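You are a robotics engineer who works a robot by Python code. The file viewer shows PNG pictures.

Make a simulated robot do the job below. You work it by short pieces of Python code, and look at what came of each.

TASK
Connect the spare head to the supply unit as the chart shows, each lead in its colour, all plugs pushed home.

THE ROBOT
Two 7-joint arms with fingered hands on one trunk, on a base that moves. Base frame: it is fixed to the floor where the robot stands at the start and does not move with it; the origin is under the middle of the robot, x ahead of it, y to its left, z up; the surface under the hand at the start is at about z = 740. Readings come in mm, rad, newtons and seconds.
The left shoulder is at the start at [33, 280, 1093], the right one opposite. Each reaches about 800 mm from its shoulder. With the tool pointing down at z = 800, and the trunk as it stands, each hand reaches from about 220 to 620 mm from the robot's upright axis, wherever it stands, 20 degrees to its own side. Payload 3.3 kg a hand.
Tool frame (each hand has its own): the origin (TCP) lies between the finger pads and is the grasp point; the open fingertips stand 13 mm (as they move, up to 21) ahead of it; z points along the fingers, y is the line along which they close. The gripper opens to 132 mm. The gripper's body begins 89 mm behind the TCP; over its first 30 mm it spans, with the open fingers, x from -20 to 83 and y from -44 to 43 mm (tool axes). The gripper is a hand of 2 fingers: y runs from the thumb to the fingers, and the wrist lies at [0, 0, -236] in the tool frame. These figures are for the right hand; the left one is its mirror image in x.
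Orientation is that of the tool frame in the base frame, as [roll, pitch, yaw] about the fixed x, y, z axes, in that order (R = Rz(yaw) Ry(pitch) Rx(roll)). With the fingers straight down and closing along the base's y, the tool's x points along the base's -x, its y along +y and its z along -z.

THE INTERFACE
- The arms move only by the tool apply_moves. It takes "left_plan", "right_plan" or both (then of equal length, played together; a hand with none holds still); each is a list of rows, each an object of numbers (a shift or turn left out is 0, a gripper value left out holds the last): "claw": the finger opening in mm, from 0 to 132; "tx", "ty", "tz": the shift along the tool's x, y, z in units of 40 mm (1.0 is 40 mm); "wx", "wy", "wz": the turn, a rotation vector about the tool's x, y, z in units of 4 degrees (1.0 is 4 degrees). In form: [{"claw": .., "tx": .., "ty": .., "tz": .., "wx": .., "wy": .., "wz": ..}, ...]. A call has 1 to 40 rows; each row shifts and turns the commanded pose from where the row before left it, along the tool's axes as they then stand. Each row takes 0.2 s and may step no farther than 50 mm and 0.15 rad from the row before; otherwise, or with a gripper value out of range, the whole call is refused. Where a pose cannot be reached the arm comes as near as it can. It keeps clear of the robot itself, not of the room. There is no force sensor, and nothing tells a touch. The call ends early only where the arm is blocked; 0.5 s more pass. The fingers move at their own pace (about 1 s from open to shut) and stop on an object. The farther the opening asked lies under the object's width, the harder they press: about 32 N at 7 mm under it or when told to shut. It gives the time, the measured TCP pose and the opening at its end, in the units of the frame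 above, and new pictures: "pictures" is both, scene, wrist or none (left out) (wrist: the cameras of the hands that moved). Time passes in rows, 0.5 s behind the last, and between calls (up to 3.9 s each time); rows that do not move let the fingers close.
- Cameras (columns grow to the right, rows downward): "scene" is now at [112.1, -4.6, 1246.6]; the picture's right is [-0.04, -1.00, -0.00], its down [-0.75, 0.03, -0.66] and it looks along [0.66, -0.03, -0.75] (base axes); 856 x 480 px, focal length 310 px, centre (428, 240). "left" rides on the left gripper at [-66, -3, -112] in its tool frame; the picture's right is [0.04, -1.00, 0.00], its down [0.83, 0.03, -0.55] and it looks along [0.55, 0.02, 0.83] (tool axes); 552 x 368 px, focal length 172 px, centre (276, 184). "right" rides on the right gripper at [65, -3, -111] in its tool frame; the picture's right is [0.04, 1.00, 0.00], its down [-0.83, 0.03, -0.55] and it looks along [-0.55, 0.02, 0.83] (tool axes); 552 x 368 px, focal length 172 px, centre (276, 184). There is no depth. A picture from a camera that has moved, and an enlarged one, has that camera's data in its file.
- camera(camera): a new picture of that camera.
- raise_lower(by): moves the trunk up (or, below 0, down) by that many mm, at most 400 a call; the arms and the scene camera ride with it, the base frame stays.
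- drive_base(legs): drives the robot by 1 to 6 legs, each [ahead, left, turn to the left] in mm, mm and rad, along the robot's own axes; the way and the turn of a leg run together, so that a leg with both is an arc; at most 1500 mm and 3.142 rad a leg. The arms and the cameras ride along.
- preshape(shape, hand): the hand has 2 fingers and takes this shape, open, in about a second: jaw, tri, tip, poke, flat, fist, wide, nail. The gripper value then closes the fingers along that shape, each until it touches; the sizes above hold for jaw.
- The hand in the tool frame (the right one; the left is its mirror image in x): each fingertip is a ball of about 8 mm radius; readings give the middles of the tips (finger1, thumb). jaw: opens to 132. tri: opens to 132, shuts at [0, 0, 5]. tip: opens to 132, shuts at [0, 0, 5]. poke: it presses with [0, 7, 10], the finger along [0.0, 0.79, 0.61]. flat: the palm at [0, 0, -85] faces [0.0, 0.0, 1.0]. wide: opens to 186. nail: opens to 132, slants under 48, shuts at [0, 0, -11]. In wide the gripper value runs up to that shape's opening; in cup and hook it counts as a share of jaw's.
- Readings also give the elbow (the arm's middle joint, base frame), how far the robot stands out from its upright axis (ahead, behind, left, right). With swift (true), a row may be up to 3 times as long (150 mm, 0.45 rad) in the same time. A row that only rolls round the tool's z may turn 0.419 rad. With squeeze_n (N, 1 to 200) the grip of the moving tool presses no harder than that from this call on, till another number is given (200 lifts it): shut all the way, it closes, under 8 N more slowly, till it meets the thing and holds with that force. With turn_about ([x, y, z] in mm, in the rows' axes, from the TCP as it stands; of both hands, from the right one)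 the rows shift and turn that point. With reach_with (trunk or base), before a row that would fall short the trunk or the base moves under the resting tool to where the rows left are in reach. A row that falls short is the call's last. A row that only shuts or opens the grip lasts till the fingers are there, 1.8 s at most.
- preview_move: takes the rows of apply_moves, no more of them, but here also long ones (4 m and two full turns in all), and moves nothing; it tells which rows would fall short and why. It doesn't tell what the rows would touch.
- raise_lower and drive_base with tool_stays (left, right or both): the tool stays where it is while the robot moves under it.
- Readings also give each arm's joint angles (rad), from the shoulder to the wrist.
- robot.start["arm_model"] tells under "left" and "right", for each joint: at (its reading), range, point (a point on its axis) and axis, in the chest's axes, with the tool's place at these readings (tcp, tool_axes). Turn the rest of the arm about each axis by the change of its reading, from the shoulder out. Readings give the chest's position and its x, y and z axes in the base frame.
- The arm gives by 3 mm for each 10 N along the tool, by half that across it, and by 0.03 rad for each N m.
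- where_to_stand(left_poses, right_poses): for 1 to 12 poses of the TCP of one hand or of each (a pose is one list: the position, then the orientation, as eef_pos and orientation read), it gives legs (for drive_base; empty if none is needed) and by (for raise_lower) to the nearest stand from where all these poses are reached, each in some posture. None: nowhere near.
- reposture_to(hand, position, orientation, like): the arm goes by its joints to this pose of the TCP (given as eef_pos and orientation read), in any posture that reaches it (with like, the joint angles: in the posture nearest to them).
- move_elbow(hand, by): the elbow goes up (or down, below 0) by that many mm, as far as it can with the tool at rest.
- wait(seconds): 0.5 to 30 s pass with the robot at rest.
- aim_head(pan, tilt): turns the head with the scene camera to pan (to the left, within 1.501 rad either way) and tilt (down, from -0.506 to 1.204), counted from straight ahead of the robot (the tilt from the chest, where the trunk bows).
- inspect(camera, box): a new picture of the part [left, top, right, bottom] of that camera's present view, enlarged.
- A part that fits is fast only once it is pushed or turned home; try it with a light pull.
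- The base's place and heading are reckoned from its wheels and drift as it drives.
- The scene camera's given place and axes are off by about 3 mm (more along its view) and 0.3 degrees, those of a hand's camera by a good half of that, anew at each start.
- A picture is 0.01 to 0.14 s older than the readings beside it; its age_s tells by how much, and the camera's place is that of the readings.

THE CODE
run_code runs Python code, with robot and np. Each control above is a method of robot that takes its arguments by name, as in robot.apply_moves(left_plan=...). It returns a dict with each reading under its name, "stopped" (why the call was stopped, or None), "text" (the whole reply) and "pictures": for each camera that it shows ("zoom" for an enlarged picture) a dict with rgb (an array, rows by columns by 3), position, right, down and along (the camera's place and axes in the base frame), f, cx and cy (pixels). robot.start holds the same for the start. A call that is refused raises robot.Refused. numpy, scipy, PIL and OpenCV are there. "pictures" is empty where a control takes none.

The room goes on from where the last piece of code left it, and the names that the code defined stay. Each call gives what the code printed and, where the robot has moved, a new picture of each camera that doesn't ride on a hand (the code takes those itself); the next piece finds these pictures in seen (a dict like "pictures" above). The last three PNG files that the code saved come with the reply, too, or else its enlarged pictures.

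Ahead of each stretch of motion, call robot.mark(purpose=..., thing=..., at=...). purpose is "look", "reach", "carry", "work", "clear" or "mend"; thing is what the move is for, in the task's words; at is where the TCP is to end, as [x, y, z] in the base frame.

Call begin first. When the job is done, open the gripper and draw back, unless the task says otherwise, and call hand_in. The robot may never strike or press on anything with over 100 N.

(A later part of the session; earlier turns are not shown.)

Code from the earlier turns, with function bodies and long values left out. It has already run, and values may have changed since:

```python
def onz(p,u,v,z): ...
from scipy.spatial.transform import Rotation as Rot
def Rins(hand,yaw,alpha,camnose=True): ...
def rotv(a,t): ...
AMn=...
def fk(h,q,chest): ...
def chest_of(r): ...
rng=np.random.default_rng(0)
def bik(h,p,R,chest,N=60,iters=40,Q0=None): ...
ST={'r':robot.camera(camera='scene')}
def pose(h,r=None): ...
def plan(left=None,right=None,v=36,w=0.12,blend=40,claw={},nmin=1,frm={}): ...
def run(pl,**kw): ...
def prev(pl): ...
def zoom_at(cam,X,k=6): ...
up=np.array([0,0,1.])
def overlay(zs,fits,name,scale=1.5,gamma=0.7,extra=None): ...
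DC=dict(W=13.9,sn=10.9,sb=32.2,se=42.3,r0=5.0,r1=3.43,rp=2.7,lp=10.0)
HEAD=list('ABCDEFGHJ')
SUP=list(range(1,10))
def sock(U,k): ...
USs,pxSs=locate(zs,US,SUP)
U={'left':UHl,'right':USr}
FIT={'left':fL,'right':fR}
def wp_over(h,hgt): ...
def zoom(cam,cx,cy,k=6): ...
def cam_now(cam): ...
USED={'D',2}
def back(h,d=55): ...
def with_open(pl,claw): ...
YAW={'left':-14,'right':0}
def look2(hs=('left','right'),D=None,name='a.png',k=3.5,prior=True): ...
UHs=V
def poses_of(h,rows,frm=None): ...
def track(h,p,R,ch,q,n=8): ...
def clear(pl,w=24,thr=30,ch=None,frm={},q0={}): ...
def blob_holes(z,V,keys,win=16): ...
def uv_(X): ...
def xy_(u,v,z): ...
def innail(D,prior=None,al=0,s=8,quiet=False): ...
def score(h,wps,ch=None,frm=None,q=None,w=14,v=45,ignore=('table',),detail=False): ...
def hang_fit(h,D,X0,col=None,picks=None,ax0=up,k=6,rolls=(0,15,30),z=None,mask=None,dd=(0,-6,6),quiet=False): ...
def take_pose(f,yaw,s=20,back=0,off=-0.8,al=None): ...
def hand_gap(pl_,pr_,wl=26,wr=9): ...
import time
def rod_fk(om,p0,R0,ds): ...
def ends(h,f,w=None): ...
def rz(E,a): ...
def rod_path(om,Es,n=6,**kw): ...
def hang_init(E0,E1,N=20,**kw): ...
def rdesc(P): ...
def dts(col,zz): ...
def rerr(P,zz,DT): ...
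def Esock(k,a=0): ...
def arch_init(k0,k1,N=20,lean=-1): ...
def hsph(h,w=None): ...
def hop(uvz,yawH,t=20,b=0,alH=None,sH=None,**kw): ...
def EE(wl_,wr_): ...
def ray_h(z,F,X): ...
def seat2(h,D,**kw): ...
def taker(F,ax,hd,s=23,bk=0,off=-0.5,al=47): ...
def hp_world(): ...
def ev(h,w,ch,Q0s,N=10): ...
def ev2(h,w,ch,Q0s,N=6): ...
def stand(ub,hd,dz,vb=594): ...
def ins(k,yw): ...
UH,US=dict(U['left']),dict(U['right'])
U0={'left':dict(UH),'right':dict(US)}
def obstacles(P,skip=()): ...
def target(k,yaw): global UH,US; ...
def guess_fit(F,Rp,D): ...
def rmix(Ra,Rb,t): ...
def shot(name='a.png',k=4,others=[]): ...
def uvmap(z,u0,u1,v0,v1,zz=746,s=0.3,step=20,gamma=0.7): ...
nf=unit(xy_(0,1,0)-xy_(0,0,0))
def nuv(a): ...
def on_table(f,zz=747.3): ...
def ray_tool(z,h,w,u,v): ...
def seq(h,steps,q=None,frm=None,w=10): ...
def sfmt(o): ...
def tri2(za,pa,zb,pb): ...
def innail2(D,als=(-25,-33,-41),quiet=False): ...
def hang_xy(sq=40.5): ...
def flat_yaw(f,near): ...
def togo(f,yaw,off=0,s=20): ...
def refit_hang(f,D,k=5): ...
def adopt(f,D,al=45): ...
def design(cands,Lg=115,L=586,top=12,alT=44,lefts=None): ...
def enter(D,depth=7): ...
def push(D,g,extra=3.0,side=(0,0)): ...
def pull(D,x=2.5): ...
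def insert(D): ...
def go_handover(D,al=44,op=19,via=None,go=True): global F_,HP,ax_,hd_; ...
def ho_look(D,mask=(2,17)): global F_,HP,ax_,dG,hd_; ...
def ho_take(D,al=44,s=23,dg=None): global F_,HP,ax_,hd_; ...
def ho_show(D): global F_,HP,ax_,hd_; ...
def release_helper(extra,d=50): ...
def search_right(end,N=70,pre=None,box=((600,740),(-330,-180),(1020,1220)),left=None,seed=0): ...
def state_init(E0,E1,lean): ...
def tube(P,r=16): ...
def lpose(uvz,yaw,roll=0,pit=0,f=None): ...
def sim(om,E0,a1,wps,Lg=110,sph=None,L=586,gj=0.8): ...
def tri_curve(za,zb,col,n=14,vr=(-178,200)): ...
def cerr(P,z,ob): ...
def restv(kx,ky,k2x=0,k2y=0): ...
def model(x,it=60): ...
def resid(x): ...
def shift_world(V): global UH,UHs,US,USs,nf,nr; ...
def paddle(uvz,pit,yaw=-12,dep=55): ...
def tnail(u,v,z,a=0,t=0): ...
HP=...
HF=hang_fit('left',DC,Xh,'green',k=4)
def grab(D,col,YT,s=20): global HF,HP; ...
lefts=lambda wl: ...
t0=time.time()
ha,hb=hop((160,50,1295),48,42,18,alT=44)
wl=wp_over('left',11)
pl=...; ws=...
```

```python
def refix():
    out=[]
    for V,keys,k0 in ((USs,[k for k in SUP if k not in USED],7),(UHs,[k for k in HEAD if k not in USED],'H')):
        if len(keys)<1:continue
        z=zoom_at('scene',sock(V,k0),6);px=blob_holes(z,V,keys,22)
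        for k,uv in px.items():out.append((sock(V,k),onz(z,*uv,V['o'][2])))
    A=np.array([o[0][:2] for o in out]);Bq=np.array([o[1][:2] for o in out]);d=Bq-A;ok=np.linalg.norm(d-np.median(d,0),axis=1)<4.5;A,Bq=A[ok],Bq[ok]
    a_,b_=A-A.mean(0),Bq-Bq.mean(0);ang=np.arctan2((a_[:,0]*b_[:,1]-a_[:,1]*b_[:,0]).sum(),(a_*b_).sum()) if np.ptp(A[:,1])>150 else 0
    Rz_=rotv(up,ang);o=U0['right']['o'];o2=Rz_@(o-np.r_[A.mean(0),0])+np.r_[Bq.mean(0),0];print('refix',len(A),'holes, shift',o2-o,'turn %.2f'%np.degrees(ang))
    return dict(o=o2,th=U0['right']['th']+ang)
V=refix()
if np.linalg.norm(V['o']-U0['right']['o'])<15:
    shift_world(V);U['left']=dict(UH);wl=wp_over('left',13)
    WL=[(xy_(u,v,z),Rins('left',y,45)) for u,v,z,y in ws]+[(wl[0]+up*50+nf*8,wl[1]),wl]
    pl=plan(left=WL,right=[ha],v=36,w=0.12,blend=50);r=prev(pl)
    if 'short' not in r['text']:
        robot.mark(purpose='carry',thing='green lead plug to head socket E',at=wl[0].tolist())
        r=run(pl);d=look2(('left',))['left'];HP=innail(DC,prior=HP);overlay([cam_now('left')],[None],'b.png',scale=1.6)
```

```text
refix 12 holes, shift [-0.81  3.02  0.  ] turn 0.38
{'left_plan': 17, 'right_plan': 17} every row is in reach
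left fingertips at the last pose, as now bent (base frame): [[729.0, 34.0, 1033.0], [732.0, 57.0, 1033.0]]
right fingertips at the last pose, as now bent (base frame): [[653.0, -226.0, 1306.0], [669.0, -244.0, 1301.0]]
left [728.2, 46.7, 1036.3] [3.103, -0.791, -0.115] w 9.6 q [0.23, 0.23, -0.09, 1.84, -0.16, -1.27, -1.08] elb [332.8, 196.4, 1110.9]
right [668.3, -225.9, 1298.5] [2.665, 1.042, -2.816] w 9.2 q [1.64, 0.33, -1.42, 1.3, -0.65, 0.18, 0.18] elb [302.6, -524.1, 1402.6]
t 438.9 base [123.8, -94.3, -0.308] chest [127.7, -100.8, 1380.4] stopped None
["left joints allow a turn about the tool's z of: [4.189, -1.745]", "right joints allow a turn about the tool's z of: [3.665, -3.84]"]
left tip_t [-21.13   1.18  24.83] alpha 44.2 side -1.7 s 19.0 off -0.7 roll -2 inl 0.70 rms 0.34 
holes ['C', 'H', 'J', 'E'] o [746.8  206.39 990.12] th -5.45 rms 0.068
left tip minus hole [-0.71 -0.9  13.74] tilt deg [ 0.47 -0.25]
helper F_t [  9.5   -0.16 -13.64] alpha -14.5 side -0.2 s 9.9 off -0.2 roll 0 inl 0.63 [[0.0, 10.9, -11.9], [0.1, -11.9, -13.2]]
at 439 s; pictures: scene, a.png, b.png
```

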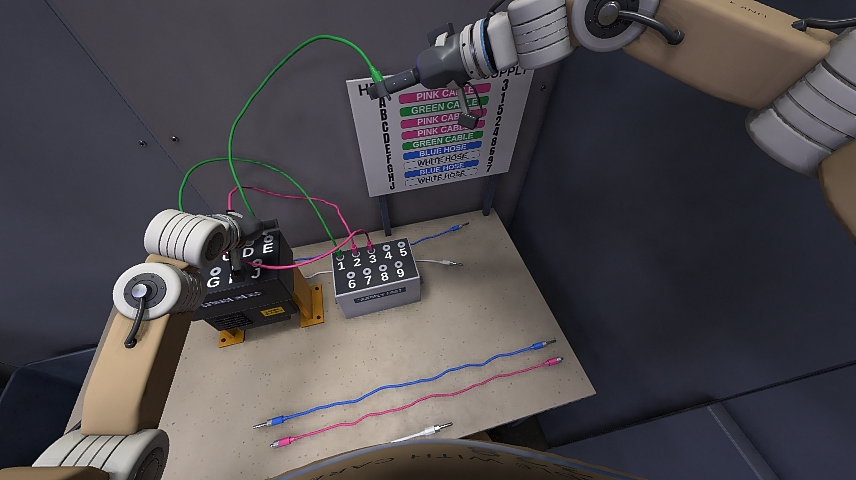

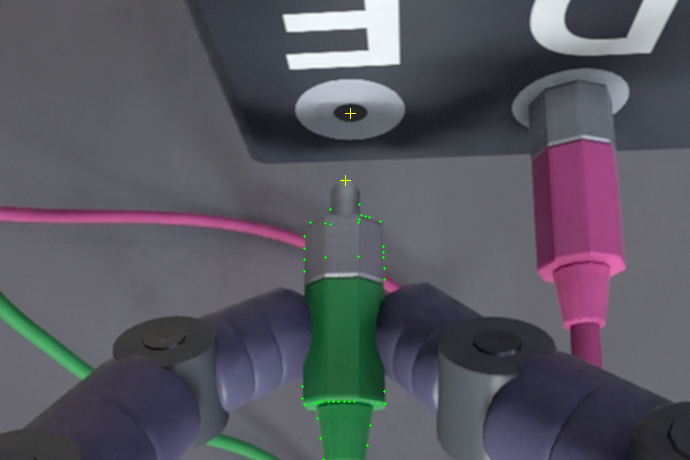

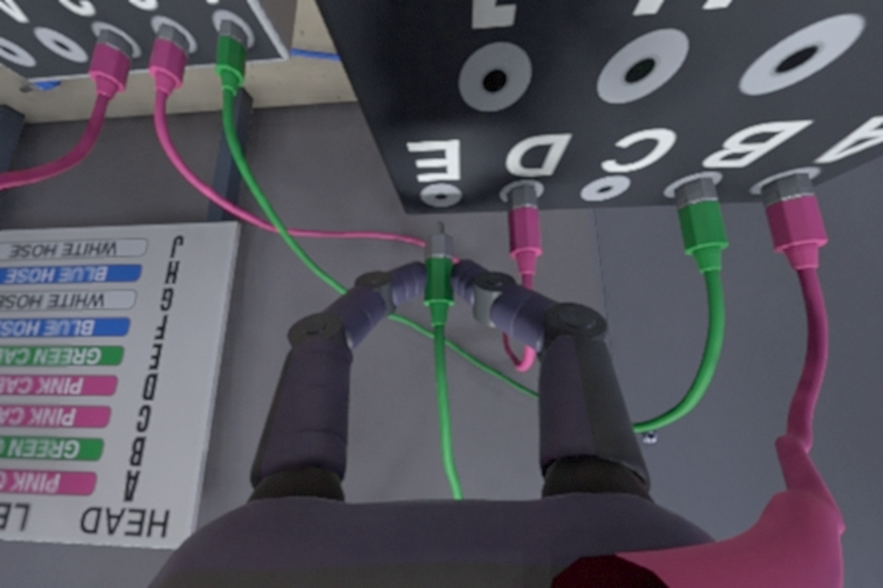

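```python
YAW['left']=-6
ok=insert(DC);HP=innail(DC,prior=HP);overlay([cam_now('left'),zoom('scene',245,255,6)],[None,None],'b.png',scale=1.2)
```

```text
left [727.9, 47.5, 1017.7] [3.097, -0.8, -0.075] w 9.9 q [0.22, 0.3, -0.21, 1.8, -0.04, -1.21, -1.03] elb [335.8, 211.4, 1111.1]
right [667.1, -226.7, 1297.6] [2.665, 1.042, -2.816] w 9.2 q [1.64, 0.33, -1.42, 1.3, -0.65, 0.18, 0.18] elb [304.0, -523.1, 1401.9]
t 440.9 base [123.8, -94.3, -0.308] chest [126.7, -100.9, 1378.6] stopped None
["left joints allow a turn about the tool's z of: [4.189, -1.571]"]
left tip_t [-21.33   1.18  23.98] alpha 43.1 side -1.3 s 18.6 off -0.9 roll -2 inl 0.77 rms 0.32 
holes ['C', 'H', 'J'] o [746.81 206.22 989.95] th -5.56 rms 0.018
left nut face minus hole [-0.92  0.13  5.5 ]
  gap along the sight line 5.13 tilt [1.12 0.33] tcp [ 727.9   47.5 1017.7]
left [727.7, 47.9, 1011.9] [3.096, -0.803, -0.073] w 10.1 q [0.22, 0.31, -0.23, 1.78, -0.02, -1.18, -1.02] elb [335.2, 215.7, 1115.8]
right [667.2, -226.8, 1297.4] [2.663, 1.042, -2.817] w 9.2 q [1.64, 0.33, -1.42, 1.3, -0.65, 0.18, 0.18] elb [304.0, -523.1, 1401.9]
t 441.9 base [123.8, -94.3, -0.308] chest [126.3, -100.8, 1378.5] stopped None
["left joints allow a turn about the tool's z of: [4.189, -1.571]"]
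left tip_t [-20.62   1.1   22.86] alpha 46.9 side -0.9 s 17.2 off -3.1 roll -2 inl 0.68 rms 0.35 
holes ['C', 'H', 'J'] o [746.38 206.95 990.19] th -5.47 rms 0.015
left nut face minus hole [-1.8   0.09  0.73]
  gap along the sight line 0.03 tilt [-2.85  1.19] tcp [ 727.7   47.9 1011.9]
  preload 4.5
left [727.7, 48.0, 1011.2] [3.099, -0.793, -0.078] w 10.0 q [0.22, 0.31, -0.22, 1.79, -0.03, -1.2, -1.02] elb [334.8, 214.3, 1112.5]
right [668.8, -226.0, 1298.0] [2.665, 1.042, -2.816] w 9.2 q [1.64, 0.33, -1.42, 1.3, -0.65, 0.18, 0.18] elb [304.0, -523.1, 1401.9]
t 442.7 base [123.8, -94.3, -0.308] chest [129.2, -100.3, 1379.4] stopped None
["left joints allow a turn about the tool's z of: [4.189, -1.571]"]
left tip_t [-20.64   1.1   22.76] alpha 49.8 side -0.5 s 16.9 off -4.5 roll -2 inl 0.67 rms 0.40 
holes ['C', 'J'] o [746.27 206.23 990.19] th -6.36 rms 0.340
left nut face minus hole [0.04 0.83 0.04]
  gap along the sight line 0.01 tilt [-5.05  1.73] tcp [ 727.7   48.  1011.2]
  pull 3.2
HOME
helper F_t [  9.23  -0.19 -13.29] alpha -14.1 side -0.1 s 9.5 off 0.0 roll 2 inl 0.62 [[0.0, 10.9, -11.9], [-0.1, -13.3, -12.2]]
at 443 s; pictures: scene, a.png, b.png
```

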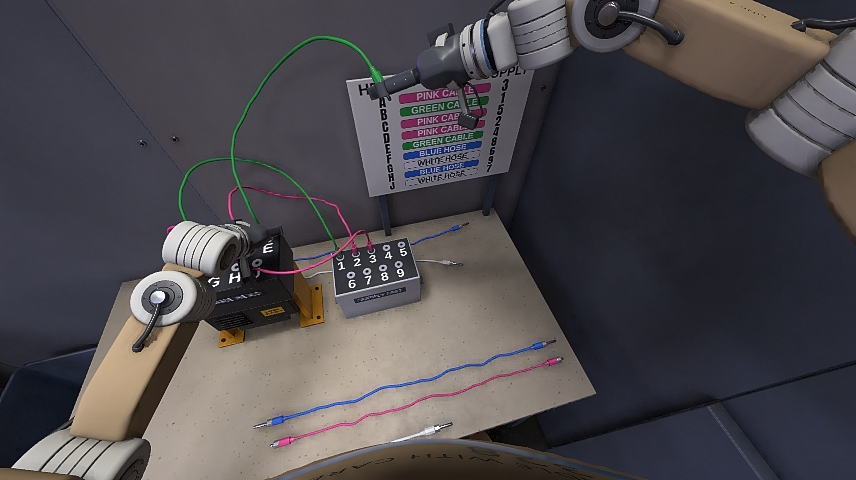

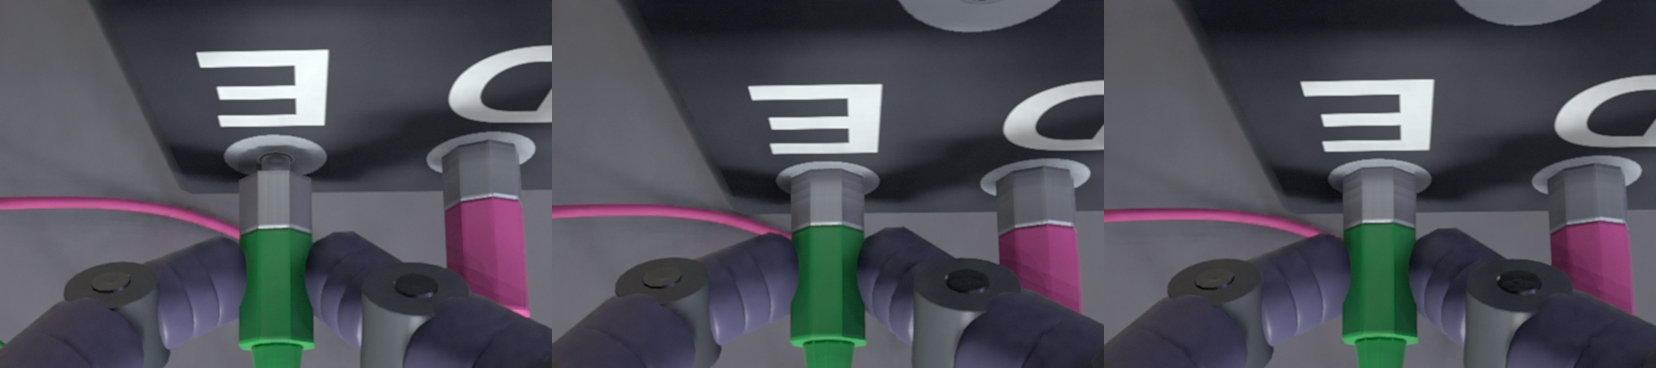

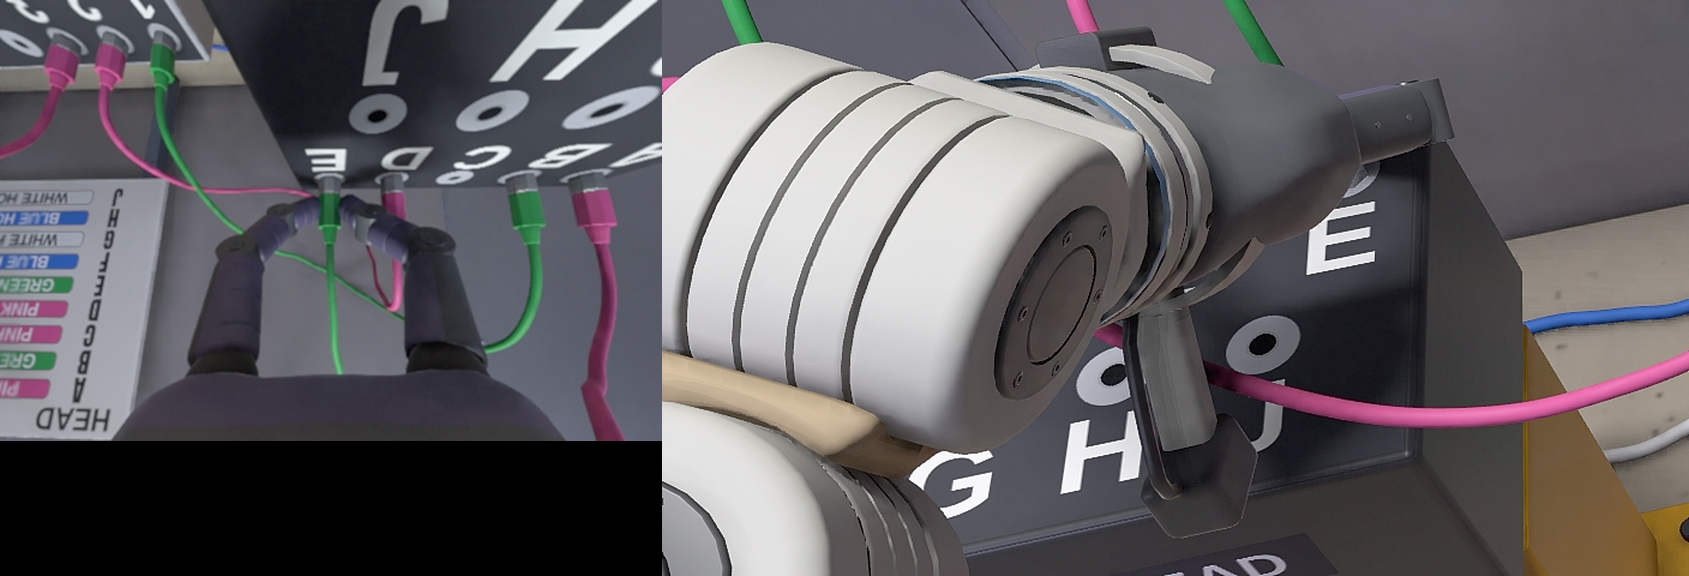

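```python
USED.add('E');U['left']=dict(U0['left'])
via=[(xy_(-105,62,1140),Rins('left',-12,47))]
pl=go_handover(DC,via=via,op=18,go=False)
print([uv_(w[0]).round().astype(int).tolist() for w in poses_of('left',pl['left_plan'])])
```

```text
helper F_t [  9.26  -0.19 -13.34] alpha -14.1 side -0.1 s 9.5 off -0.0 roll 2 inl 0.63 [[0.0, 10.9, -11.9], [-0.1, -13.3, -12.2]]
{'left_plan': 15} left hand would fall short: row 8, 9, 10, 11, 12 (row 8: joint 6 at its end (1 is at the shoulder); short by 30.0 mm and 0.087 rad; another posture of the arm reaches the last pose; with reach_with the robot looks for a place from which the rows are in reach)
left fingertips at the last pose, as now bent (base frame): [[659.0, -218.0, 1337.0], [670.0, -203.0, 1322.0]]
left margin -2.00 {'head': (8.2, 0, 0), 'plugE': (-0.3, 0, 8), 'plugD': (-4.8, 0, 2)} end q [1.25, -0.4, 0.32, 1.3, 0.47, -2.01, -1.86] elb [ 452.  -20. 1320.]
[262, 263, 263, 255, 239, 207, 175, 145, 120, 94, 70, 45, 23, 10, 11, 10]
{'left_plan': 15} every row is in reach
left fingertips at the last pose, as now bent (base frame): [[666.0, -236.0, 1324.0], [676.0, -222.0, 1309.0]]
[[-129, 5, 1011], [-130, 17, 1021], [-129, 39, 1041], [-122, 54, 1077], [-111, 60, 1114], [-93, 63, 1149], [-70, 65, 1182], [-44, 68, 1212], [-18, 70, 1242], [8, 72, 1272], [33, 75, 1302], [61, 75, 1331], [96, 66, 1345], [120, 52, 1336], [131, 43, 1329]]
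at 443 s; pictures: scene, 916_zoom.png
```

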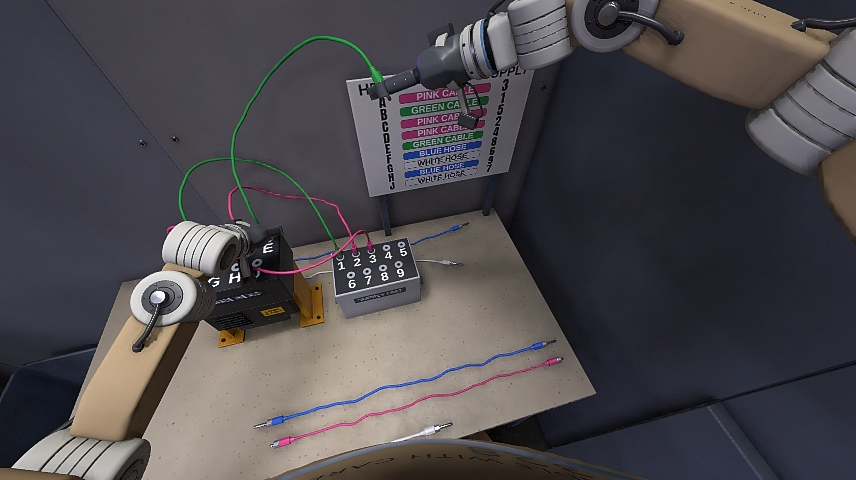

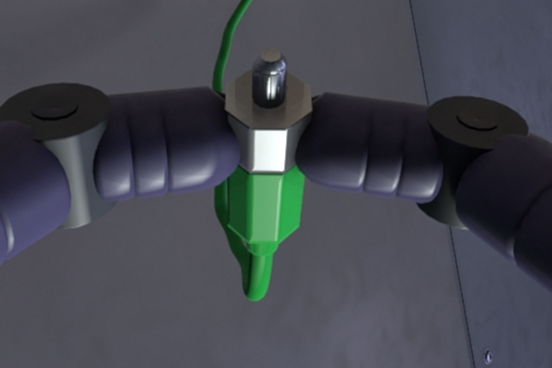

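```python
F_,ax_,hd_=hp_world();wt=taker(F_,ax_,hd_,al=44);wpre=taker(F_,ax_,hd_,bk=20,s=35,al=44);wpre2=taker(F_,ax_,hd_,bk=85,s=55,al=44);out=[]
def Rl_(yaw,pit,roll): return Rins('left',yaw,pit)@rotv([0,0,1.],np.radians(roll))
for uvz in ((-105,62,1130),(-70,70,1130)):
  for yw in (-20,-40,-55):
    for pit in (30,47):
      for ro in (0,-25,-50):
        v=[(xy_(*uvz),Rl_(yw,pit,ro))];s=score('left',[back('left',65)]+v+[wpre2,wpre,wt]);out.append((s[0],uvz,yw,pit,ro,s[3].round(1),v))
out.sort(key=lambda o:-o[0])
for o in out[:8]:print(o[:6])
```

```text
(np.float64(-2.115869770318311), (-70, 70, 1130), -20, 30, -25, array([ 1.3, -0.4,  0.2,  1.2,  0.8, -2. , -2.1]))
(np.float64(-2.123376747758978), (-70, 70, 1130), -20, 47, -25, array([ 1.3, -0.4,  0.2,  1.2,  0.8, -2. , -2.1]))
(np.float64(-2.1234043451787814), (-70, 70, 1130), -20, 30, 0, array([ 1.3, -0.4,  0.2,  1.2,  0.8, -2. , -2.1]))
(np.float64(-2.130277742926793), (-70, 70, 1130), -20, 30, -50, array([ 1.3, -0.4,  0.2,  1.2,  0.8, -2. , -2.1]))
(np.float64(-2.1346007459217713), (-70, 70, 1130), -20, 47, 0, array([ 1.3, -0.4,  0.2,  1.2,  0.8, -2. , -2.1]))
(np.float64(-2.13959999892968), (-105, 62, 1130), -55, 47, 0, array([ 1.3, -0.4,  0.2,  1.2,  0.8, -2. , -2.1]))
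(np.float64(-2.1396291640094414), (-105, 62, 1130), -20, 47, -25, array([ 1.3, -0.4,  0.2,  1.2,  0.8, -2. , -2.1]))
(np.float64(-2.1427114925876696), (-70, 70, 1130), -20, 47, -50, array([ 1.3, -0.4,  0.2,  1.2,  0.8, -2. , -2.1]))
at 443 s; pictures: none, as the robot has not moved
```

```python
v=(xy_(-110,66,1135),Rins('left',-20,45));pl=with_open(plan(left=[back('left',62),v],v=36,w=0.12,blend=40),{'left':18});pl['left_plan'][4]['claw']=26;r=prev(pl)
if 'short' not in r['text']:
    robot.mark(purpose='reach',thing='other plug of the green lead, held by the right hand',at=wt[0].tolist());r=run(pl)
    ch=chest_of(r);q0=np.array(r['left_joint angles']);wq=taker(F_,ax_,hd_,bk=85,s=55,al=44)
    Q=np.clip(np.array([1.7,0.4,-1.4,1.4,-0.9,0.3,0.9])+rng.normal(size=(40,7))*0.35,*AMn['left']['rng'].T);Q,err,mg,P=bik('left',*wq,ch,Q0=Q,iters=30)
    ok=np.where((err<2)&(mg>0.3))[0];i=ok[np.argmin(np.abs(Q[ok]-q0).sum(1))];qT=Q[i];print(qT.round(2),mg[i])
    for t in np.linspace(0,1,9):
        p,R,J,A=fk('left',q0+(qT-q0)*t,ch);print(uv_(p).round(),'elb',J[3].round(),'gap',round(hand_gap((p,R),pose('right'))[0]),'z',R[:,2].round(2))
    overlay([cam_now('left')],[None],'a.png',scale=1.3)
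```

```text
{'left_plan': 7} every row is in reach
left fingertips at the last pose, as now bent (base frame): [[663.0, 23.0, 1134.0], [671.0, 44.0, 1134.0]]
left [665.2, 36.0, 1136.6] [-3.137, -0.79, -0.351] w 25.4 q [0.29, -0.18, 0.22, 2.25, -0.15, -1.72, -1.73] elb [314.0, 88.7, 1112.1]
right [667.3, -226.5, 1298.2] [2.663, 1.042, -2.817] w 9.2 q [1.64, 0.33, -1.42, 1.3, -0.65, 0.18, 0.18] elb [304.0, -523.1, 1401.9]
t 445.7 base [123.8, -94.3, -0.308] chest [127.5, -100.6, 1378.7] stopped None
["left joints allow a turn about the tool's z of: [0.175, -4.887]"]
[ 2.13  0.61 -1.77  1.49 -0.81  0.57  1.15] 0.659949147790154
[-111.   68. 1139.] elb [ 317.   85. 1111.] gap 235 z [ 0.67 -0.24 -0.7 ]
[ -18.    3. 1288.] elb [ 381.   87. 1141.] gap 110 z [ 0.86 -0.39 -0.33]
[  87.   15. 1418.] elb [ 436.   92. 1184.] gap 77 z [ 0.8  -0.6   0.02]
[ 185.   74. 1486.] elb [ 478.  102. 1237.] gap 60 z [ 0.57 -0.8   0.2 ]
[ 253.  133. 1486.] elb [ 506.  117. 1296.] gap 40 z [ 0.3  -0.94  0.16]
[ 276.  159. 1440.] elb [ 520.  138. 1356.] gap -4 z [ 0.11 -0.99 -0.05]
[ 248.  145. 1387.] elb [ 520.  165. 1415.] gap -21 z [ 0.04 -0.95 -0.31]
[ 178.  109. 1357.] elb [ 506.  197. 1467.] gap -11 z [ 0.04 -0.85 -0.53]
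[  81.   79. 1359.] elb [ 482.  232. 1510.] gap 45 z [ 0.06 -0.74 -0.67]
at 446 s; pictures: scene, a.png
```

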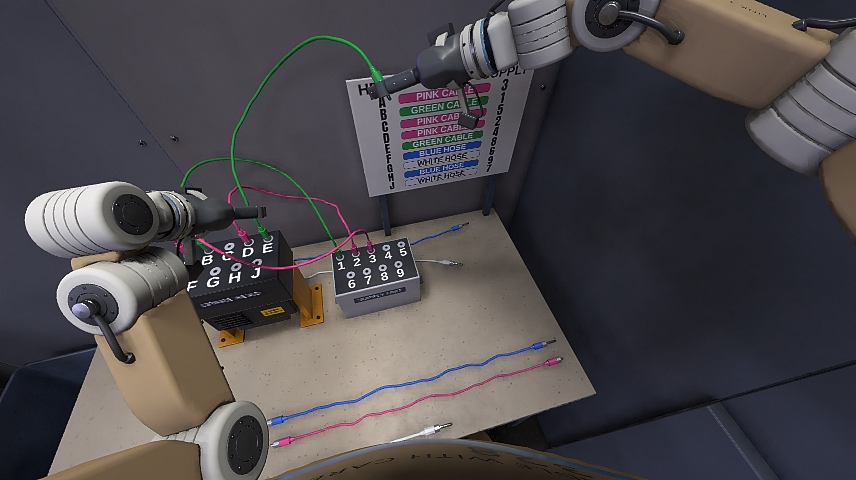

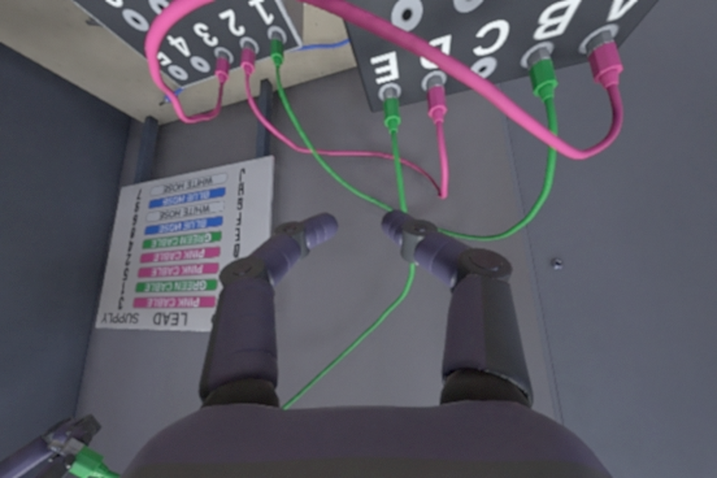

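```python
out=[]
for uvz,yw,pit,ro in (((-90,100,1170),-30,45,0),((-60,110,1200),-35,42,-12),((-40,110,1230),-40,42,-20),((-110,100,1150),-25,45,0)):
    wq=(xy_(*uvz),Rl_(yw,pit,ro));Q=np.clip(np.array([0.9,0.6,-0.9,2.1,-0.9,-1.1,0.2])+rng.normal(size=(60,7))*0.45,*AMn['left']['rng'].T);Q,err,mg,P=bik('left',*wq,ch,Q0=Q,iters=11)
    for i in np.where((err<3)&(mg>0.08)&(Q[:,2]<0)&(Q[:,4]<0.5))[0][:14]:
        s=score('left',[wpre2,wpre,wt],frm=wq,q=Q[i]);Ps=[fk('left',q0+(Q[i]-q0)*t,ch) for t in np.linspace(0,1,9)];L=np.array([uv_(x[0]) for x in Ps])
        dev=np.linalg.norm(L-np.linspace(L[0],L[-1],9),axis=1).max()
        if s[0]>0.02:out.append((dev,s[0],uvz,Q[i],L,wq,Ps))
out.sort(key=lambda o:o[0]);print(len(out))
for o in out[:6]:print(round(o[0]),round(o[1],2),o[2],o[3].round(2),o[4][[2,4,6]].round().tolist())
```

```text
31
292 0.1 (-110, 100, 1150) [ 1.42  1.02 -1.34  2.37 -1.37 -0.71  1.09] [[-14.0, 30.0, 1327.0], [83.0, 80.0, 1362.0], [61.0, 99.0, 1259.0]]
294 0.11 (-110, 100, 1150) [ 1.44  1.02 -1.36  2.37 -1.36 -0.71  1.09] [[-12.0, 30.0, 1328.0], [85.0, 82.0, 1363.0], [62.0, 100.0, 1260.0]]
297 0.13 (-110, 100, 1150) [ 1.46  1.02 -1.39  2.37 -1.34 -0.71  1.09] [[-10.0, 31.0, 1330.0], [88.0, 83.0, 1365.0], [64.0, 101.0, 1260.0]]
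299 0.14 (-110, 100, 1150) [ 1.47  1.02 -1.41  2.37 -1.33 -0.71  1.1 ] [[-8.0, 31.0, 1332.0], [90.0, 85.0, 1366.0], [65.0, 102.0, 1260.0]]
303 0.16 (-110, 100, 1150) [ 1.5   1.02 -1.45  2.37 -1.31 -0.71  1.1 ] [[-5.0, 32.0, 1335.0], [94.0, 87.0, 1368.0], [67.0, 103.0, 1260.0]]
306 0.17 (-110, 100, 1150) [ 1.52  1.02 -1.47  2.37 -1.3  -0.71  1.1 ] [[-3.0, 33.0, 1337.0], [97.0, 89.0, 1369.0], [69.0, 104.0, 1260.0]]
at 446 s; pictures: none, as the robot has not moved
```

```python
wq=(xy_(-45,85,1185),Rl_(-30,42,-10));out=[]
def swivel(h,w,ch,q,sgn,n=60,step=0.06):
    L=[]
    for i in range(n):
        pp,RR,P,A=fk(h,q,ch);J=np.vstack([np.cross(A,pp-P).T/300,A.T]);nv=np.linalg.svd(J)[2][-1];nv*=np.sign(nv[2])*sgn if i==0 else np.sign(nv@pv);pv=nv
        q,err,mg,J_=track(h,*w,ch,q+nv*step,n=3);L.append((q.copy(),mg,J_[3],err))
        if err>3:break
    return L
qa=track('left',*wq,ch,q0,n=30)[0];L=swivel('left',wq,ch,qa,-1,n=90)
for q,mg,e,err in L[::6]:
    Ps=[fk('left',q0+(q-q0)*t,ch) for t in np.linspace(0,1,9)];T=np.array([uv_(x[0]) for x in Ps]);dev=np.linalg.norm(T-np.linspace(T[0],T[-1],9),axis=1).max()
    print(q.round(2),'mg %.2f'%mg,e.round(),'dev',round(dev),T[4].round(),'then %.2f'%score('left',[wpre2,wpre,wt],frm=wq,q=q)[0])
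```

```text
[ 0.36 -0.23  0.07  2.3  -0.07 -1.84 -1.64] mg 0.16 [ 330.   61. 1124.] dev 2 [ -77.   75. 1162.] then -2.03
[ 0.37 -0.07 -0.1   2.3   0.2  -1.84 -1.68] mg 0.16 [ 346.  101. 1118.] dev 6 [ -79.   73. 1166.] then -2.03
[ 0.4   0.09 -0.26  2.3   0.47 -1.85 -1.72] mg 0.16 [ 366.  139. 1122.] dev 14 [ -78.   69. 1173.] then -2.03
[ 0.46  0.25 -0.43  2.3   0.74 -1.86 -1.75] mg 0.15 [ 390.  172. 1135.] dev 25 [ -75.   65. 1184.] then -2.03
[ 0.55  0.38 -0.62  2.29  0.99 -1.87 -1.79] mg 0.14 [ 414.  200. 1155.] dev 40 [ -67.   62. 1197.] then -2.03
[ 0.67  0.49 -0.82  2.28  1.24 -1.89 -1.82] mg 0.12 [ 438.  221. 1183.] dev 59 [ -54.   60. 1213.] then -2.03
[ 0.82  0.58 -1.04  2.28  1.47 -1.91 -1.84] mg 0.00 [ 460.  234. 1213.] dev 83 [ -35.   60. 1230.] then -2.03
[ 0.82  0.58 -1.04  2.28  1.47 -1.91 -1.84] mg 0.00 [ 460.  234. 1213.] dev 83 [ -35.   60. 1230.] then -2.03
[ 0.82  0.58 -1.04  2.28  1.47 -1.91 -1.84] mg 0.00 [ 460.  234. 1213.] dev 83 [ -35.   60. 1230.] then -2.03
[ 0.82  0.58 -1.04  2.28  1.47 -1.91 -1.84] mg 0.00 [ 460.  234. 1213.] dev 83 [ -35.   60. 1230.] then -2.03
[ 0.82  0.58 -1.04  2.28  1.47 -1.91 -1.84] mg 0.00 [ 460.  234. 1213.] dev 83 [ -35.   60. 1230.] then -2.03
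[ 0.82  0.58 -1.04  2.28  1.47 -1.91 -1.84] mg 0.00 [ 460.  234. 1213.] dev 83 [ -35.   60. 1230.] then -2.03
[ 0.82  0.58 -1.04  2.28  1.47 -1.91 -1.84] mg 0.00 [ 460.  234. 1213.] dev 83 [ -35.   60. 1230.] then -2.03
[ 0.82  0.58 -1.04  2.28  1.47 -1.91 -1.84] mg 0.00 [ 460.  234. 1213.] dev 83 [ -35.   60. 1230.] then -2.03
[ 0.82  0.58 -1.04  2.28  1.47 -1.91 -1.84] mg 0.00 [ 460.  234. 1213.] dev 83 [ -35.   60. 1230.] then -2.03
at 446 s; pictures: none, as the robot has not moved
```

```python
out=[];t0=time.time()
for uvz in ((-10,120,1220),(30,120,1290)):
  for yw in (-50,-70,-90):
    for pit in (-15,0,15):
      for ro in (0,-40,-70):
        v=[(xy_(*uvz),Rl_(yw,pit,ro))];s=score('left',v+[wpre2,wpre,wt]);out.append((s[0],uvz,yw,pit,ro,s[3].round(1),v))
out.sort(key=lambda o:-o[0])
for o in out[:10]:print(o[:6])
print(time.time()-t0)
for o in out[:4]: r=prev(plan(left=o[6]+[wpre2,wpre,wt],v=40,w=0.13,blend=60))
```

```text
(np.float64(-2.1156351205309623), (30, 120, 1290), -50, 0, 0, array([ 1.3, -0.4,  0.2,  1.1,  0.8, -2. , -2.1]))
(np.float64(-2.12782171420456), (30, 120, 1290), -50, 15, 0, array([ 1.3, -0.4,  0.2,  1.1,  0.8, -2. , -2.1]))
(np.float64(-2.136246262559813), (-10, 120, 1220), -50, 15, 0, array([ 1.3, -0.4,  0.2,  1.1,  0.8, -2. , -2.1]))
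(np.float64(-2.1419622791875597), (30, 120, 1290), -50, 0, -40, array([ 1.3, -0.4,  0.2,  1.1,  0.8, -2. , -2.1]))
(np.float64(-2.1483087970207704), (-10, 120, 1220), -50, 0, -40, array([ 1.3, -0.4,  0.2,  1.1,  0.8, -2. , -2.1]))
(np.float64(-2.1623770026166325), (30, 120, 1290), -50, 15, -40, array([ 1.3, -0.4,  0.2,  1.1,  0.8, -2. , -2.1]))
(np.float64(-2.1658840970655655), (30, 120, 1290), -50, 0, -70, array([ 1.3, -0.4,  0.2,  1.1,  0.8, -2. , -2.1]))
(np.float64(-2.1707014761598318), (-10, 120, 1220), -50, 15, -40, array([ 1.3, -0.4,  0.2,  1.1,  0.8, -2. , -2.1]))
(np.float64(-2.174321057887149), (-10, 120, 1220), -50, 0, -70, array([ 1.3, -0.4,  0.2,  1.1,  0.8, -2. , -2.1]))
(np.float64(-2.182459171556977), (30, 120, 1290), -50, 15, -70, array([ 1.3, -0.4,  0.2,  1.1,  0.8, -2. , -2.1]))
3.250688314437866
{'left_plan': 19} left hand would fall short: row 6, 7, 12, 13, 14, 15, 16, 18 (row 6: joint 4, 5, 7 at its end (1 is at the shoulder); short by 18.0 mm and 0.087 rad; another posture of the arm reaches the last pose; with reach_with the robot looks for a place from which the rows are in reach)
left fingertips at the last pose, as now bent (base frame): [[662.0, -243.0, 1328.0], [680.0, -217.0, 1301.0]]
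{'left_plan': 17} left hand would fall short: row 9, 10, 11, 12, 13, 14, 16 (row 9: joint 6 at its end (1 is at the shoulder); short by 11.0 mm and 0.122 rad; another posture of the arm reaches the last pose; with reach_with the robot looks for a place from which the rows are in reach)
left fingertips at the last pose, as now bent (base frame): [[662.0, -243.0, 1328.0], [680.0, -217.0, 1300.0]]
{'left_plan': 16} left hand would fall short: row 5, 6, 9, 10, 11, 12, 13, 15 (row 5: joint 5, 7 at its end (1 is at the shoulder); short by 5.0 mm and 0.035 rad; another posture of the arm reaches the last pose; with reach_with the robot looks for a place from which the rows are in reach)
left fingertips at the last pose, as now bent (base frame): [[662.0, -243.0, 1328.0], [680.0, -217.0, 1301.0]]
{'left_plan': 18} left hand would fall short: row 7, 8, 11, 12, 13, 14, 15, 17 (row 7: the arm would meet the robot's body; short by 25.0 mm and 0.122 rad; another posture of the arm reaches the last pose; with reach_with the robot looks for a place from which the rows are in reach)
left fingertips at the last pose, as now bent (base frame): [[662.0, -243.0, 1328.0], [680.0, -217.0, 1301.0]]
at 446 s; pictures: scene
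```

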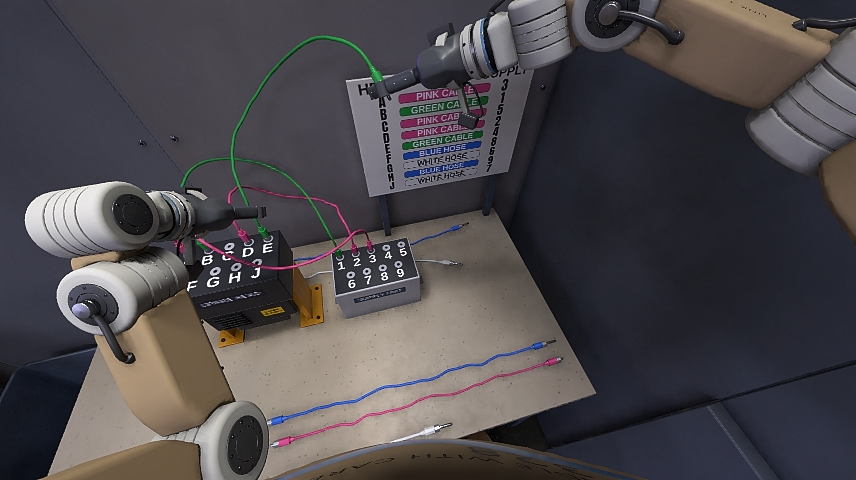

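```python
def jpath(qT,n=9): return [fk('left',q0+(qT-q0)*t,ch) for t in np.linspace(0,1,n)]
lo,hi=AMn['left']['rng'].T;pr_=pose('right')
def jcost(qT,full=False):
    if min((qT-lo).min(),(hi-qT).min())<0.15:return 1e4
    Ps=jpath(qT);T=np.array([uv_(x[0]) for x in Ps]);c=np.linalg.norm(np.diff(T,axis=0),axis=1).sum()+np.linalg.norm(Ps[-1][0]-wpre2[0])
    c+=20*np.maximum(55-T[:,1],0).max()+20*np.maximum(1125-T[:,2],0).max()+20*max(0,70-min(hand_gap(x[:2],pr_)[0] for x in Ps[2:]))
    c+=100*(sum(Rot.from_matrix(a[1].T@b[1]).magnitude() for a,b in zip(Ps[:-1],Ps[1:]))+Rot.from_matrix(Ps[-1][1].T@wpre2[1]).magnitude())
    c+=1500*max(0,qT[2]+0.95)+1500*max(0,qT[4]-0.0)
    return c
from scipy.optimize import minimize
t0=time.time();sols=[]
for x0 in ([1.2,0.7,-1.1,2.0,-0.4,-0.3,0.0],[1.4,0.9,-1.2,2.1,-0.9,0.3,0.4],[1.0,0.6,-1.0,2.2,0,0.2,-0.8]):
    s=minimize(jcost,np.array(x0),method='Nelder-Mead',options=dict(maxfev=450,initial_simplex=np.array(x0)+np.vstack([np.zeros(7),np.eye(7)*0.3])));Ps=jpath(s.x);sc=score('left',[wpre2,wpre,wt],frm=Ps[-1][:2],q=s.x)
    sols.append((s.fun,s.x,sc[0]));print(round(s.fun),s.x.round(2),'then %.2f'%sc[0],sc[3].round(1),[uv_(x[0]).round().astype(int).tolist() for x in Ps[::2]],Ps[-1][1][:,2].round(2),Ps[-1][2][3].round())
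print(time.time()-t0)
```

```text
565 [ 0.69  0.6  -0.95  2.34 -0.32 -1.74 -0.19] then -2.11 [ 1.3 -0.4  0.2  1.1  0.8 -2.  -2.1] [[-111, 68, 1139], [-66, 55, 1202], [-27, 64, 1226], [-11, 82, 1212], [-28, 98, 1172]] [ 0.86 -0.17 -0.48] [ 439.  248. 1193.]
1542 [ 1.74  0.97 -1.71  2.21 -0.   -0.51  0.5 ] then 0.36 [ 2.   0.3 -1.8  1.2 -0.7  0.6  1.1] [[-111, 68, 1139], [3, 22, 1372], [108, 82, 1473], [140, 110, 1447], [78, 81, 1389]] [ 0.51 -0.86 -0.01] [ 475.  319. 1406.]
710 [ 1.14  0.28 -0.97  2.36 -0.   -1.85 -0.13] then -2.12 [ 1.3 -0.4  0.2  1.1  0.8 -2.  -2.1] [[-111, 68, 1139], [-39, 49, 1256], [23, 68, 1340], [66, 99, 1385], [85, 122, 1396]] [ 0.89 -0.44 -0.15] [ 501.  135. 1274.]
4.127012014389038
at 446 s; pictures: none, as the robot has not moved
```

```python
for uvz,yw,pit,ro in (((25,75,1235),-38,18,-10),((10,80,1260),-42,20,-20)):
    wq=(xy_(*uvz),Rl_(yw,pit,ro));s=score('left',[wq]);qa=s[3];print('direct',s[:3],qa.round(2));L=swivel('left',wq,ch,qa,-1,n=100)
    for q,mg,e,err in L[::7]:
        Ps=jpath(q);T=np.array([uv_(x[0]) for x in Ps]);dev=np.linalg.norm(T-np.linspace(T[0],T[-1],9),axis=1).max()
        print(q.round(2),'mg %.2f'%mg,e.round(),'dev',round(dev),'vmin',T[:,1].min().round(),T[4].round(),'then %.2f'%score('left',[wpre2,wpre,wt],frm=wq,q=q)[0])
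        if mg<0.02 and q[2]<-1:break
```

```text
direct (np.float64(-0.4469630897839473), np.float64(198.77307880868608), 'plugE') [ 0.42 -0.4  -0.17  2.31  1.4  -1.46 -3.  ]
[ 0.42 -0.4  -0.17  2.31  1.4  -1.46 -3.  ] mg 0.00 [ 320.    8. 1147.] dev 25 vmin 54.0 [ -45.   54. 1204.] then -2.03
direct (np.float64(0.009985248299211713), np.float64(210.29786058496921), 'plugE') [ 0.41 -0.39 -0.06  2.36  0.79 -1.67 -2.39]
[ 0.41 -0.36 -0.08  2.36  0.83 -1.67 -2.4 ] mg 0.04 [ 325.   20. 1142.] dev 9 vmin 65.0 [ -47.   66. 1201.] then -2.03
[ 0.46 -0.16 -0.27  2.35  1.15 -1.68 -2.43] mg 0.16 [ 357.   65. 1134.] dev 16 vmin 61.0 [ -50.   61. 1210.] then -2.03
[ 0.54  0.04 -0.46  2.35  1.45 -1.69 -2.45] mg 0.01 [ 392.  107. 1142.] dev 30 vmin 56.0 [ -49.   57. 1223.] then -2.03
[ 0.54  0.04 -0.46  2.35  1.47 -1.69 -2.45] mg 0.00 [ 393.  109. 1142.] dev 30 vmin 55.0 [ -49.   57. 1224.] then -2.03
[ 0.54  0.04 -0.46  2.35  1.47 -1.69 -2.45] mg 0.00 [ 393.  109. 1142.] dev 30 vmin 55.0 [ -49.   57. 1224.] then -2.03
[ 0.54  0.04 -0.46  2.35  1.47 -1.69 -2.45] mg 0.00 [ 393.  109. 1142.] dev 30 vmin 55.0 [ -49.   57. 1224.] then -2.03
[ 0.54  0.04 -0.46  2.35  1.47 -1.69 -2.45] mg 0.00 [ 393.  109. 1142.] dev 30 vmin 55.0 [ -49.   57. 1224.] then -2.03
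[ 0.54  0.04 -0.46  2.35  1.47 -1.69 -2.45] mg 0.00 [ 393.  109. 1142.] dev 30 vmin 55.0 [ -49.   57. 1224.] then -2.03
[ 0.54  0.04 -0.46  2.35  1.47 -1.69 -2.45] mg 0.00 [ 393.  109. 1142.] dev 30 vmin 55.0 [ -49.   57. 1224.] then -2.03
[ 0.54  0.04 -0.46  2.35  1.47 -1.69 -2.45] mg 0.00 [ 393.  109. 1142.] dev 30 vmin 55.0 [ -49.   57. 1224.] then -2.03
[ 0.54  0.04 -0.46  2.35  1.47 -1.69 -2.45] mg 0.00 [ 393.  109. 1142.] dev 30 vmin 55.0 [ -49.   57. 1224.] then -2.03
[ 0.54  0.04 -0.46  2.35  1.47 -1.69 -2.45] mg 0.00 [ 393.  109. 1142.] dev 30 vmin 55.0 [ -49.   57. 1224.] then -2.03
[ 0.54  0.04 -0.46  2.35  1.47 -1.69 -2.45] mg 0.00 [ 393.  109. 1142.] dev 30 vmin 55.0 [ -49.   57. 1224.] then -2.03
[ 0.54  0.04 -0.46  2.35  1.47 -1.69 -2.45] mg 0.00 [ 393.  109. 1142.] dev 30 vmin 55.0 [ -49.   57. 1224.] then -2.03
[ 0.54  0.04 -0.46  2.35  1.47 -1.69 -2.45] mg 0.00 [ 393.  109. 1142.] dev 30 vmin 55.0 [ -49.   57. 1224.] then -2.03
at 446 s; pictures: none, as the robot has not moved
```

```python
m=AMn['left'];pp,RR,P,A=fk('left',q0,ch);print(P.round(),A.round(2),pp.round())
out=[];t0=time.time()
for uvz in ((-90,70,1150),(-40,70,1200),(20,60,1200),(-120,70,1220)):
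  for yw in (10,-5,-20,-32):
    for pit in (15,28,42):
        wq=(xy_(*uvz),Rl_(yw,pit,0));s=score('left',[wq]);qa=s[3]
        if s[0]<0.02:continue
        L=swivel('left',wq,ch,qa,-1,n=48,step=0.09);k=[i for i,l in enumerate(L) if l[2][2]>1360]
        if not k:continue
        k=k[0];mg=min(l[1] for l in L[:k+1]);out.append((mg,uvz,yw,pit,L[k][0],wq,L[:k+1]))
out.sort(key=lambda o:-o[0])
for o in out[:10]:print(round(o[0],2),o[1:4],o[4].round(2),'then %.2f'%score('left',[wpre2,wpre,wt],frm=o[5],q=o[4])[0])
print(time.time()-t0)
```

```text
[[ 209.   99. 1379.]
 [ 230.  162. 1379.]
 [ 248.  139. 1297.]
 [ 317.   85. 1111.]
 [ 462.   97. 1248.]
 [ 505.   93. 1304.]
 [ 541.   80. 1266.]] [[-0.31 -0.95  0.  ]
 [ 0.91 -0.29  0.28]
 [-0.21  0.26  0.94]
 [-0.14 -0.96  0.23]
 [-0.77  0.25  0.59]
 [-0.23 -0.97  0.11]
 [-0.67  0.24  0.7 ]] [ 663.   36. 1139.]
0.19 ((-90, 70, 1150), -5, 28) [ 1.59  0.69 -2.37  2.28  0.95 -1.64 -0.26] then -2.08
0.15 ((-40, 70, 1200), -5, 28) [ 1.57  0.56 -2.12  2.25  1.04 -1.86 -0.49] then -2.07
0.15 ((-40, 70, 1200), -5, 15) [ 1.58  0.58 -2.12  2.26  0.2  -1.83  0.32] then -2.06
0.08 ((-120, 70, 1220), -5, 28) [ 1.59  0.88 -2.13  2.43  1.1  -1.72 -0.67] then -2.13
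0.05 ((20, 60, 1200), -5, 28) [ 1.58  0.3  -2.14  2.01  1.31 -1.96 -0.68] then -2.03
0.02 ((-90, 70, 1150), 10, 28) [ 1.58  0.48 -2.32  2.14  1.04 -1.99 -0.19] then -2.09
2.7814745903015137
at 446 s; pictures: none, as the robot has not moved
```

```python
out=[];t0=time.time()
for uvz in ((-20,45,1110),(40,50,1110),(90,50,1110),(60,50,1160),(0,45,1160),(110,90,1120)):
  for yw in (-10,-22,-34):
    for pit in (10,20,30):
        wq=(xy_(*uvz),Rl_(yw,pit,0));s=score('left',[wq]);qa=s[3]
        if s[0]<0.02 or qa[5]<-1.5:continue
        L=swivel('left',wq,ch,qa,-1,n=48,step=0.09);k=[i for i,l in enumerate(L) if l[2][2]>1310]
        if not k:continue
        k=k[0];mg=min(l[1] for l in L[:k+1]);th=score('left',[wpre2,wpre,wt],frm=wq,q=L[k][0])[0];out.append((min(mg,th),uvz,yw,pit,L[k][0],wq,L[:k+1],qa,s[0],hand_gap(wq,pr_)[0]))
out.sort(key=lambda o:-o[0])
for o in out[:12]:print(round(o[0],2),o[1:4],o[7].round(2),'->',o[4].round(2),'direct %.2f gap %d'%o[8:10],'elbow z',[int(l[2][2]) for l in o[6][:9:2]])
print(time.time()-t0)
```

```text
0.29 ((90, 50, 1110), -34, 20) [ 0.29  0.22 -0.72  1.89  0.34 -0.85 -1.36] -> [ 1.4   0.47 -2.19  1.88  0.54 -1.1  -0.08] direct 0.32 gap 162 elbow z [1113, 1124, 1137, 1151, 1166]
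0.24 ((40, 50, 1110), -34, 30) [ 0.15 -0.13 -0.14  2.01 -0.13 -1.14 -1.61] -> [ 1.3   0.72 -1.74  2.01 -0.23 -1.01  0.21] direct 0.20 gap 171 elbow z [1097, 1097, 1100, 1106, 1114]
0.24 ((60, 50, 1160), -34, 20) [ 0.18  0.01 -0.35  2.07  0.06 -1.02 -1.54] -> [ 1.36  0.68 -1.92  2.07  0.31 -1.1  -0.14] direct 0.23 gap 127 elbow z [1098, 1104, 1112, 1124, 1138]
0.15 ((90, 50, 1110), -34, 30) [ 0.44  0.26 -0.71  1.91  0.06 -1.13 -1.06] -> [ 1.33  0.53 -1.73  1.9  -0.36 -1.06  0.36] direct 0.30 gap 144 elbow z [1133, 1144, 1157, 1171, 1186]
0.15 ((-20, 45, 1110), -22, 20) [ 0.05  0.15 -0.41  2.06  0.39 -0.85 -1.61] -> [ 1.4   0.59 -2.42  2.02  1.16 -1.2  -0.46] direct 0.36 gap 202 elbow z [1093, 1100, 1109, 1120, 1133]
0.12 ((-20, 45, 1110), -22, 30) [ 0.36  0.51 -0.73  2.09  0.28 -1.2  -1.03] -> [ 1.3   0.78 -1.73  2.08 -0.37 -1.19  0.43] direct 0.36 gap 194 elbow z [1145, 1158, 1172, 1186, 1200]
0.09 ((110, 90, 1120), -34, 30) [ 0.77  0.45 -1.21  2.01  0.05 -1.28 -0.53] -> [ 1.34  0.43 -1.67  1.99 -0.7  -1.2   0.67] direct 0.30 gap 146 elbow z [1194, 1204, 1216, 1228, 1240]
0.08 ((60, 50, 1160), -34, 10) [ 0.01 -0.37  0.02  2.03 -0.28 -0.72 -1.81] -> [ 1.39  0.5  -2.34  1.96  1.2  -1.02 -0.59] direct 0.03 gap 135 elbow z [1103, 1096, 1091, 1090, 1092]
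0.05 ((40, 50, 1110), -22, 30) [ 0.86  0.58 -1.33  1.99  0.15 -1.32 -0.38] -> [ 1.32  0.52 -1.65  1.96 -0.84 -1.26  0.86] direct 0.36 gap 160 elbow z [1219, 1227, 1235, 1243, 1252]
-0.07 ((110, 90, 1120), -34, 20) [ 0.82  0.43 -1.59  1.96  0.93 -1.07 -1.06] -> [ 1.42  0.35 -2.29  1.97  0.83 -1.26 -0.27] direct 0.28 gap 161 elbow z [1197, 1215, 1233, 1252, 1271]
-1.95 ((90, 50, 1110), -22, 20) [ 1.36  0.33 -2.14  1.83  0.56 -1.39 -0.05] -> [ 1.38  0.33 -2.14  1.84  0.44 -1.39  0.08] direct 0.34 gap 156 elbow z [1307]
2.9166259765625
at 446 s; pictures: none, as the robot has not moved
```

```python
out=[];t0=time.time()
for v1 in (((30,55,1120),-20,26),((50,55,1140),-22,22),((0,50,1130),-16,24),((60,60,1120),-24,28)):
    w1=(xy_(*v1[0]),Rl_(v1[1],v1[2],0));s1=score('left',[w1])
    if s1[0]<0.05:continue
    for uvz in ((70,70,1200),(60,80,1260)):
        for yw in (-35,-50,-62):
            for pit in (25,40):
                w2=(xy_(*uvz),Rl_(yw,pit,-10));s=score('left',[w2,wpre2,wpre,wt],frm=w1,q=s1[3]);out.append((min(s[0],s1[0]),v1,uvz,yw,pit,s[3].round(1),[w1,w2]))
out.sort(key=lambda o:-o[0])
for o in out[:6]:print(o[:6])
print(time.time()-t0)
for o in out[:3]:
    pl=plan(left=o[6]+[wpre2,wpre],v=40,w=0.13,blend=60);r=prev(pl);clear(pl);print([round(hand_gap(w,pr_)[0]) for w in poses_of('left',pl['left_plan'])])
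```

```text
(np.float64(0.09751780925585529), ((30, 55, 1120), -20, 26), (70, 70, 1200), -62, 25, array([ 1.7,  0.3, -1.1,  0.9, -1.3,  0.2,  0.6]))
(np.float64(0.041917435196658914), ((30, 55, 1120), -20, 26), (70, 70, 1200), -50, 25, array([ 1.7,  0.2, -1. ,  0.8, -1.4,  0.1,  0.5]))
(np.float64(0.0322590472020885), ((30, 55, 1120), -20, 26), (60, 80, 1260), -62, 25, array([ 1.7,  0.2, -1. ,  0.8, -1.4,  0.1,  0.5]))
(np.float64(0.027233187809548642), ((60, 60, 1120), -24, 28), (70, 70, 1200), -62, 25, array([ 1.7,  0.2, -0.9,  0.8, -1.4,  0.1,  0.5]))
(np.float64(0.01797782903550349), ((60, 60, 1120), -24, 28), (70, 70, 1200), -50, 25, array([ 1.7,  0.2, -0.9,  0.8, -1.4,  0. ,  0.5]))
(np.float64(0.013621243765786106), ((60, 60, 1120), -24, 28), (60, 80, 1260), -62, 25, array([ 1.7,  0.2, -0.9,  0.8, -1.4,  0. ,  0.5]))
1.076348066329956
{'left_plan': 17} every row is in reach
left fingertips at the last pose, as now bent (base frame): [[656.0, -225.0, 1341.0], [674.0, -199.0, 1314.0]]
left margin 0.06 {} end q [1.73, 0.3, -1.04, 0.96, -1.39, 0.18, 0.63] elb [ 515.  137. 1439.]
[225, 207, 186, 167, 150, 137, 126, 115, 95, 69, 50, 38, 29, 29, 23, 10, 12]
{'left_plan': 16} every row is in reach
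left fingertips at the last pose, as now bent (base frame): [[656.0, -225.0, 1341.0], [674.0, -199.0, 1314.0]]
left margin 0.03 {} end q [1.71, 0.29, -0.97, 0.94, -1.43, 0.12, 0.59] elb [ 515.  133. 1435.]
[226, 208, 187, 168, 146, 127, 109, 86, 62, 44, 35, 28, 29, 22, 10, 12]
{'left_plan': 17} every row is in reach
left fingertips at the last pose, as now bent (base frame): [[656.0, -225.0, 1341.0], [674.0, -199.0, 1314.0]]
left margin 0.02 {} end q [1.71, 0.28, -0.96, 0.93, -1.44, 0.12, 0.59] elb [ 515.  132. 1434.]
[225, 207, 186, 166, 141, 122, 106, 87, 68, 52, 42, 36, 34, 35, 24, 10, 12]
at 446 s; pictures: scene
```

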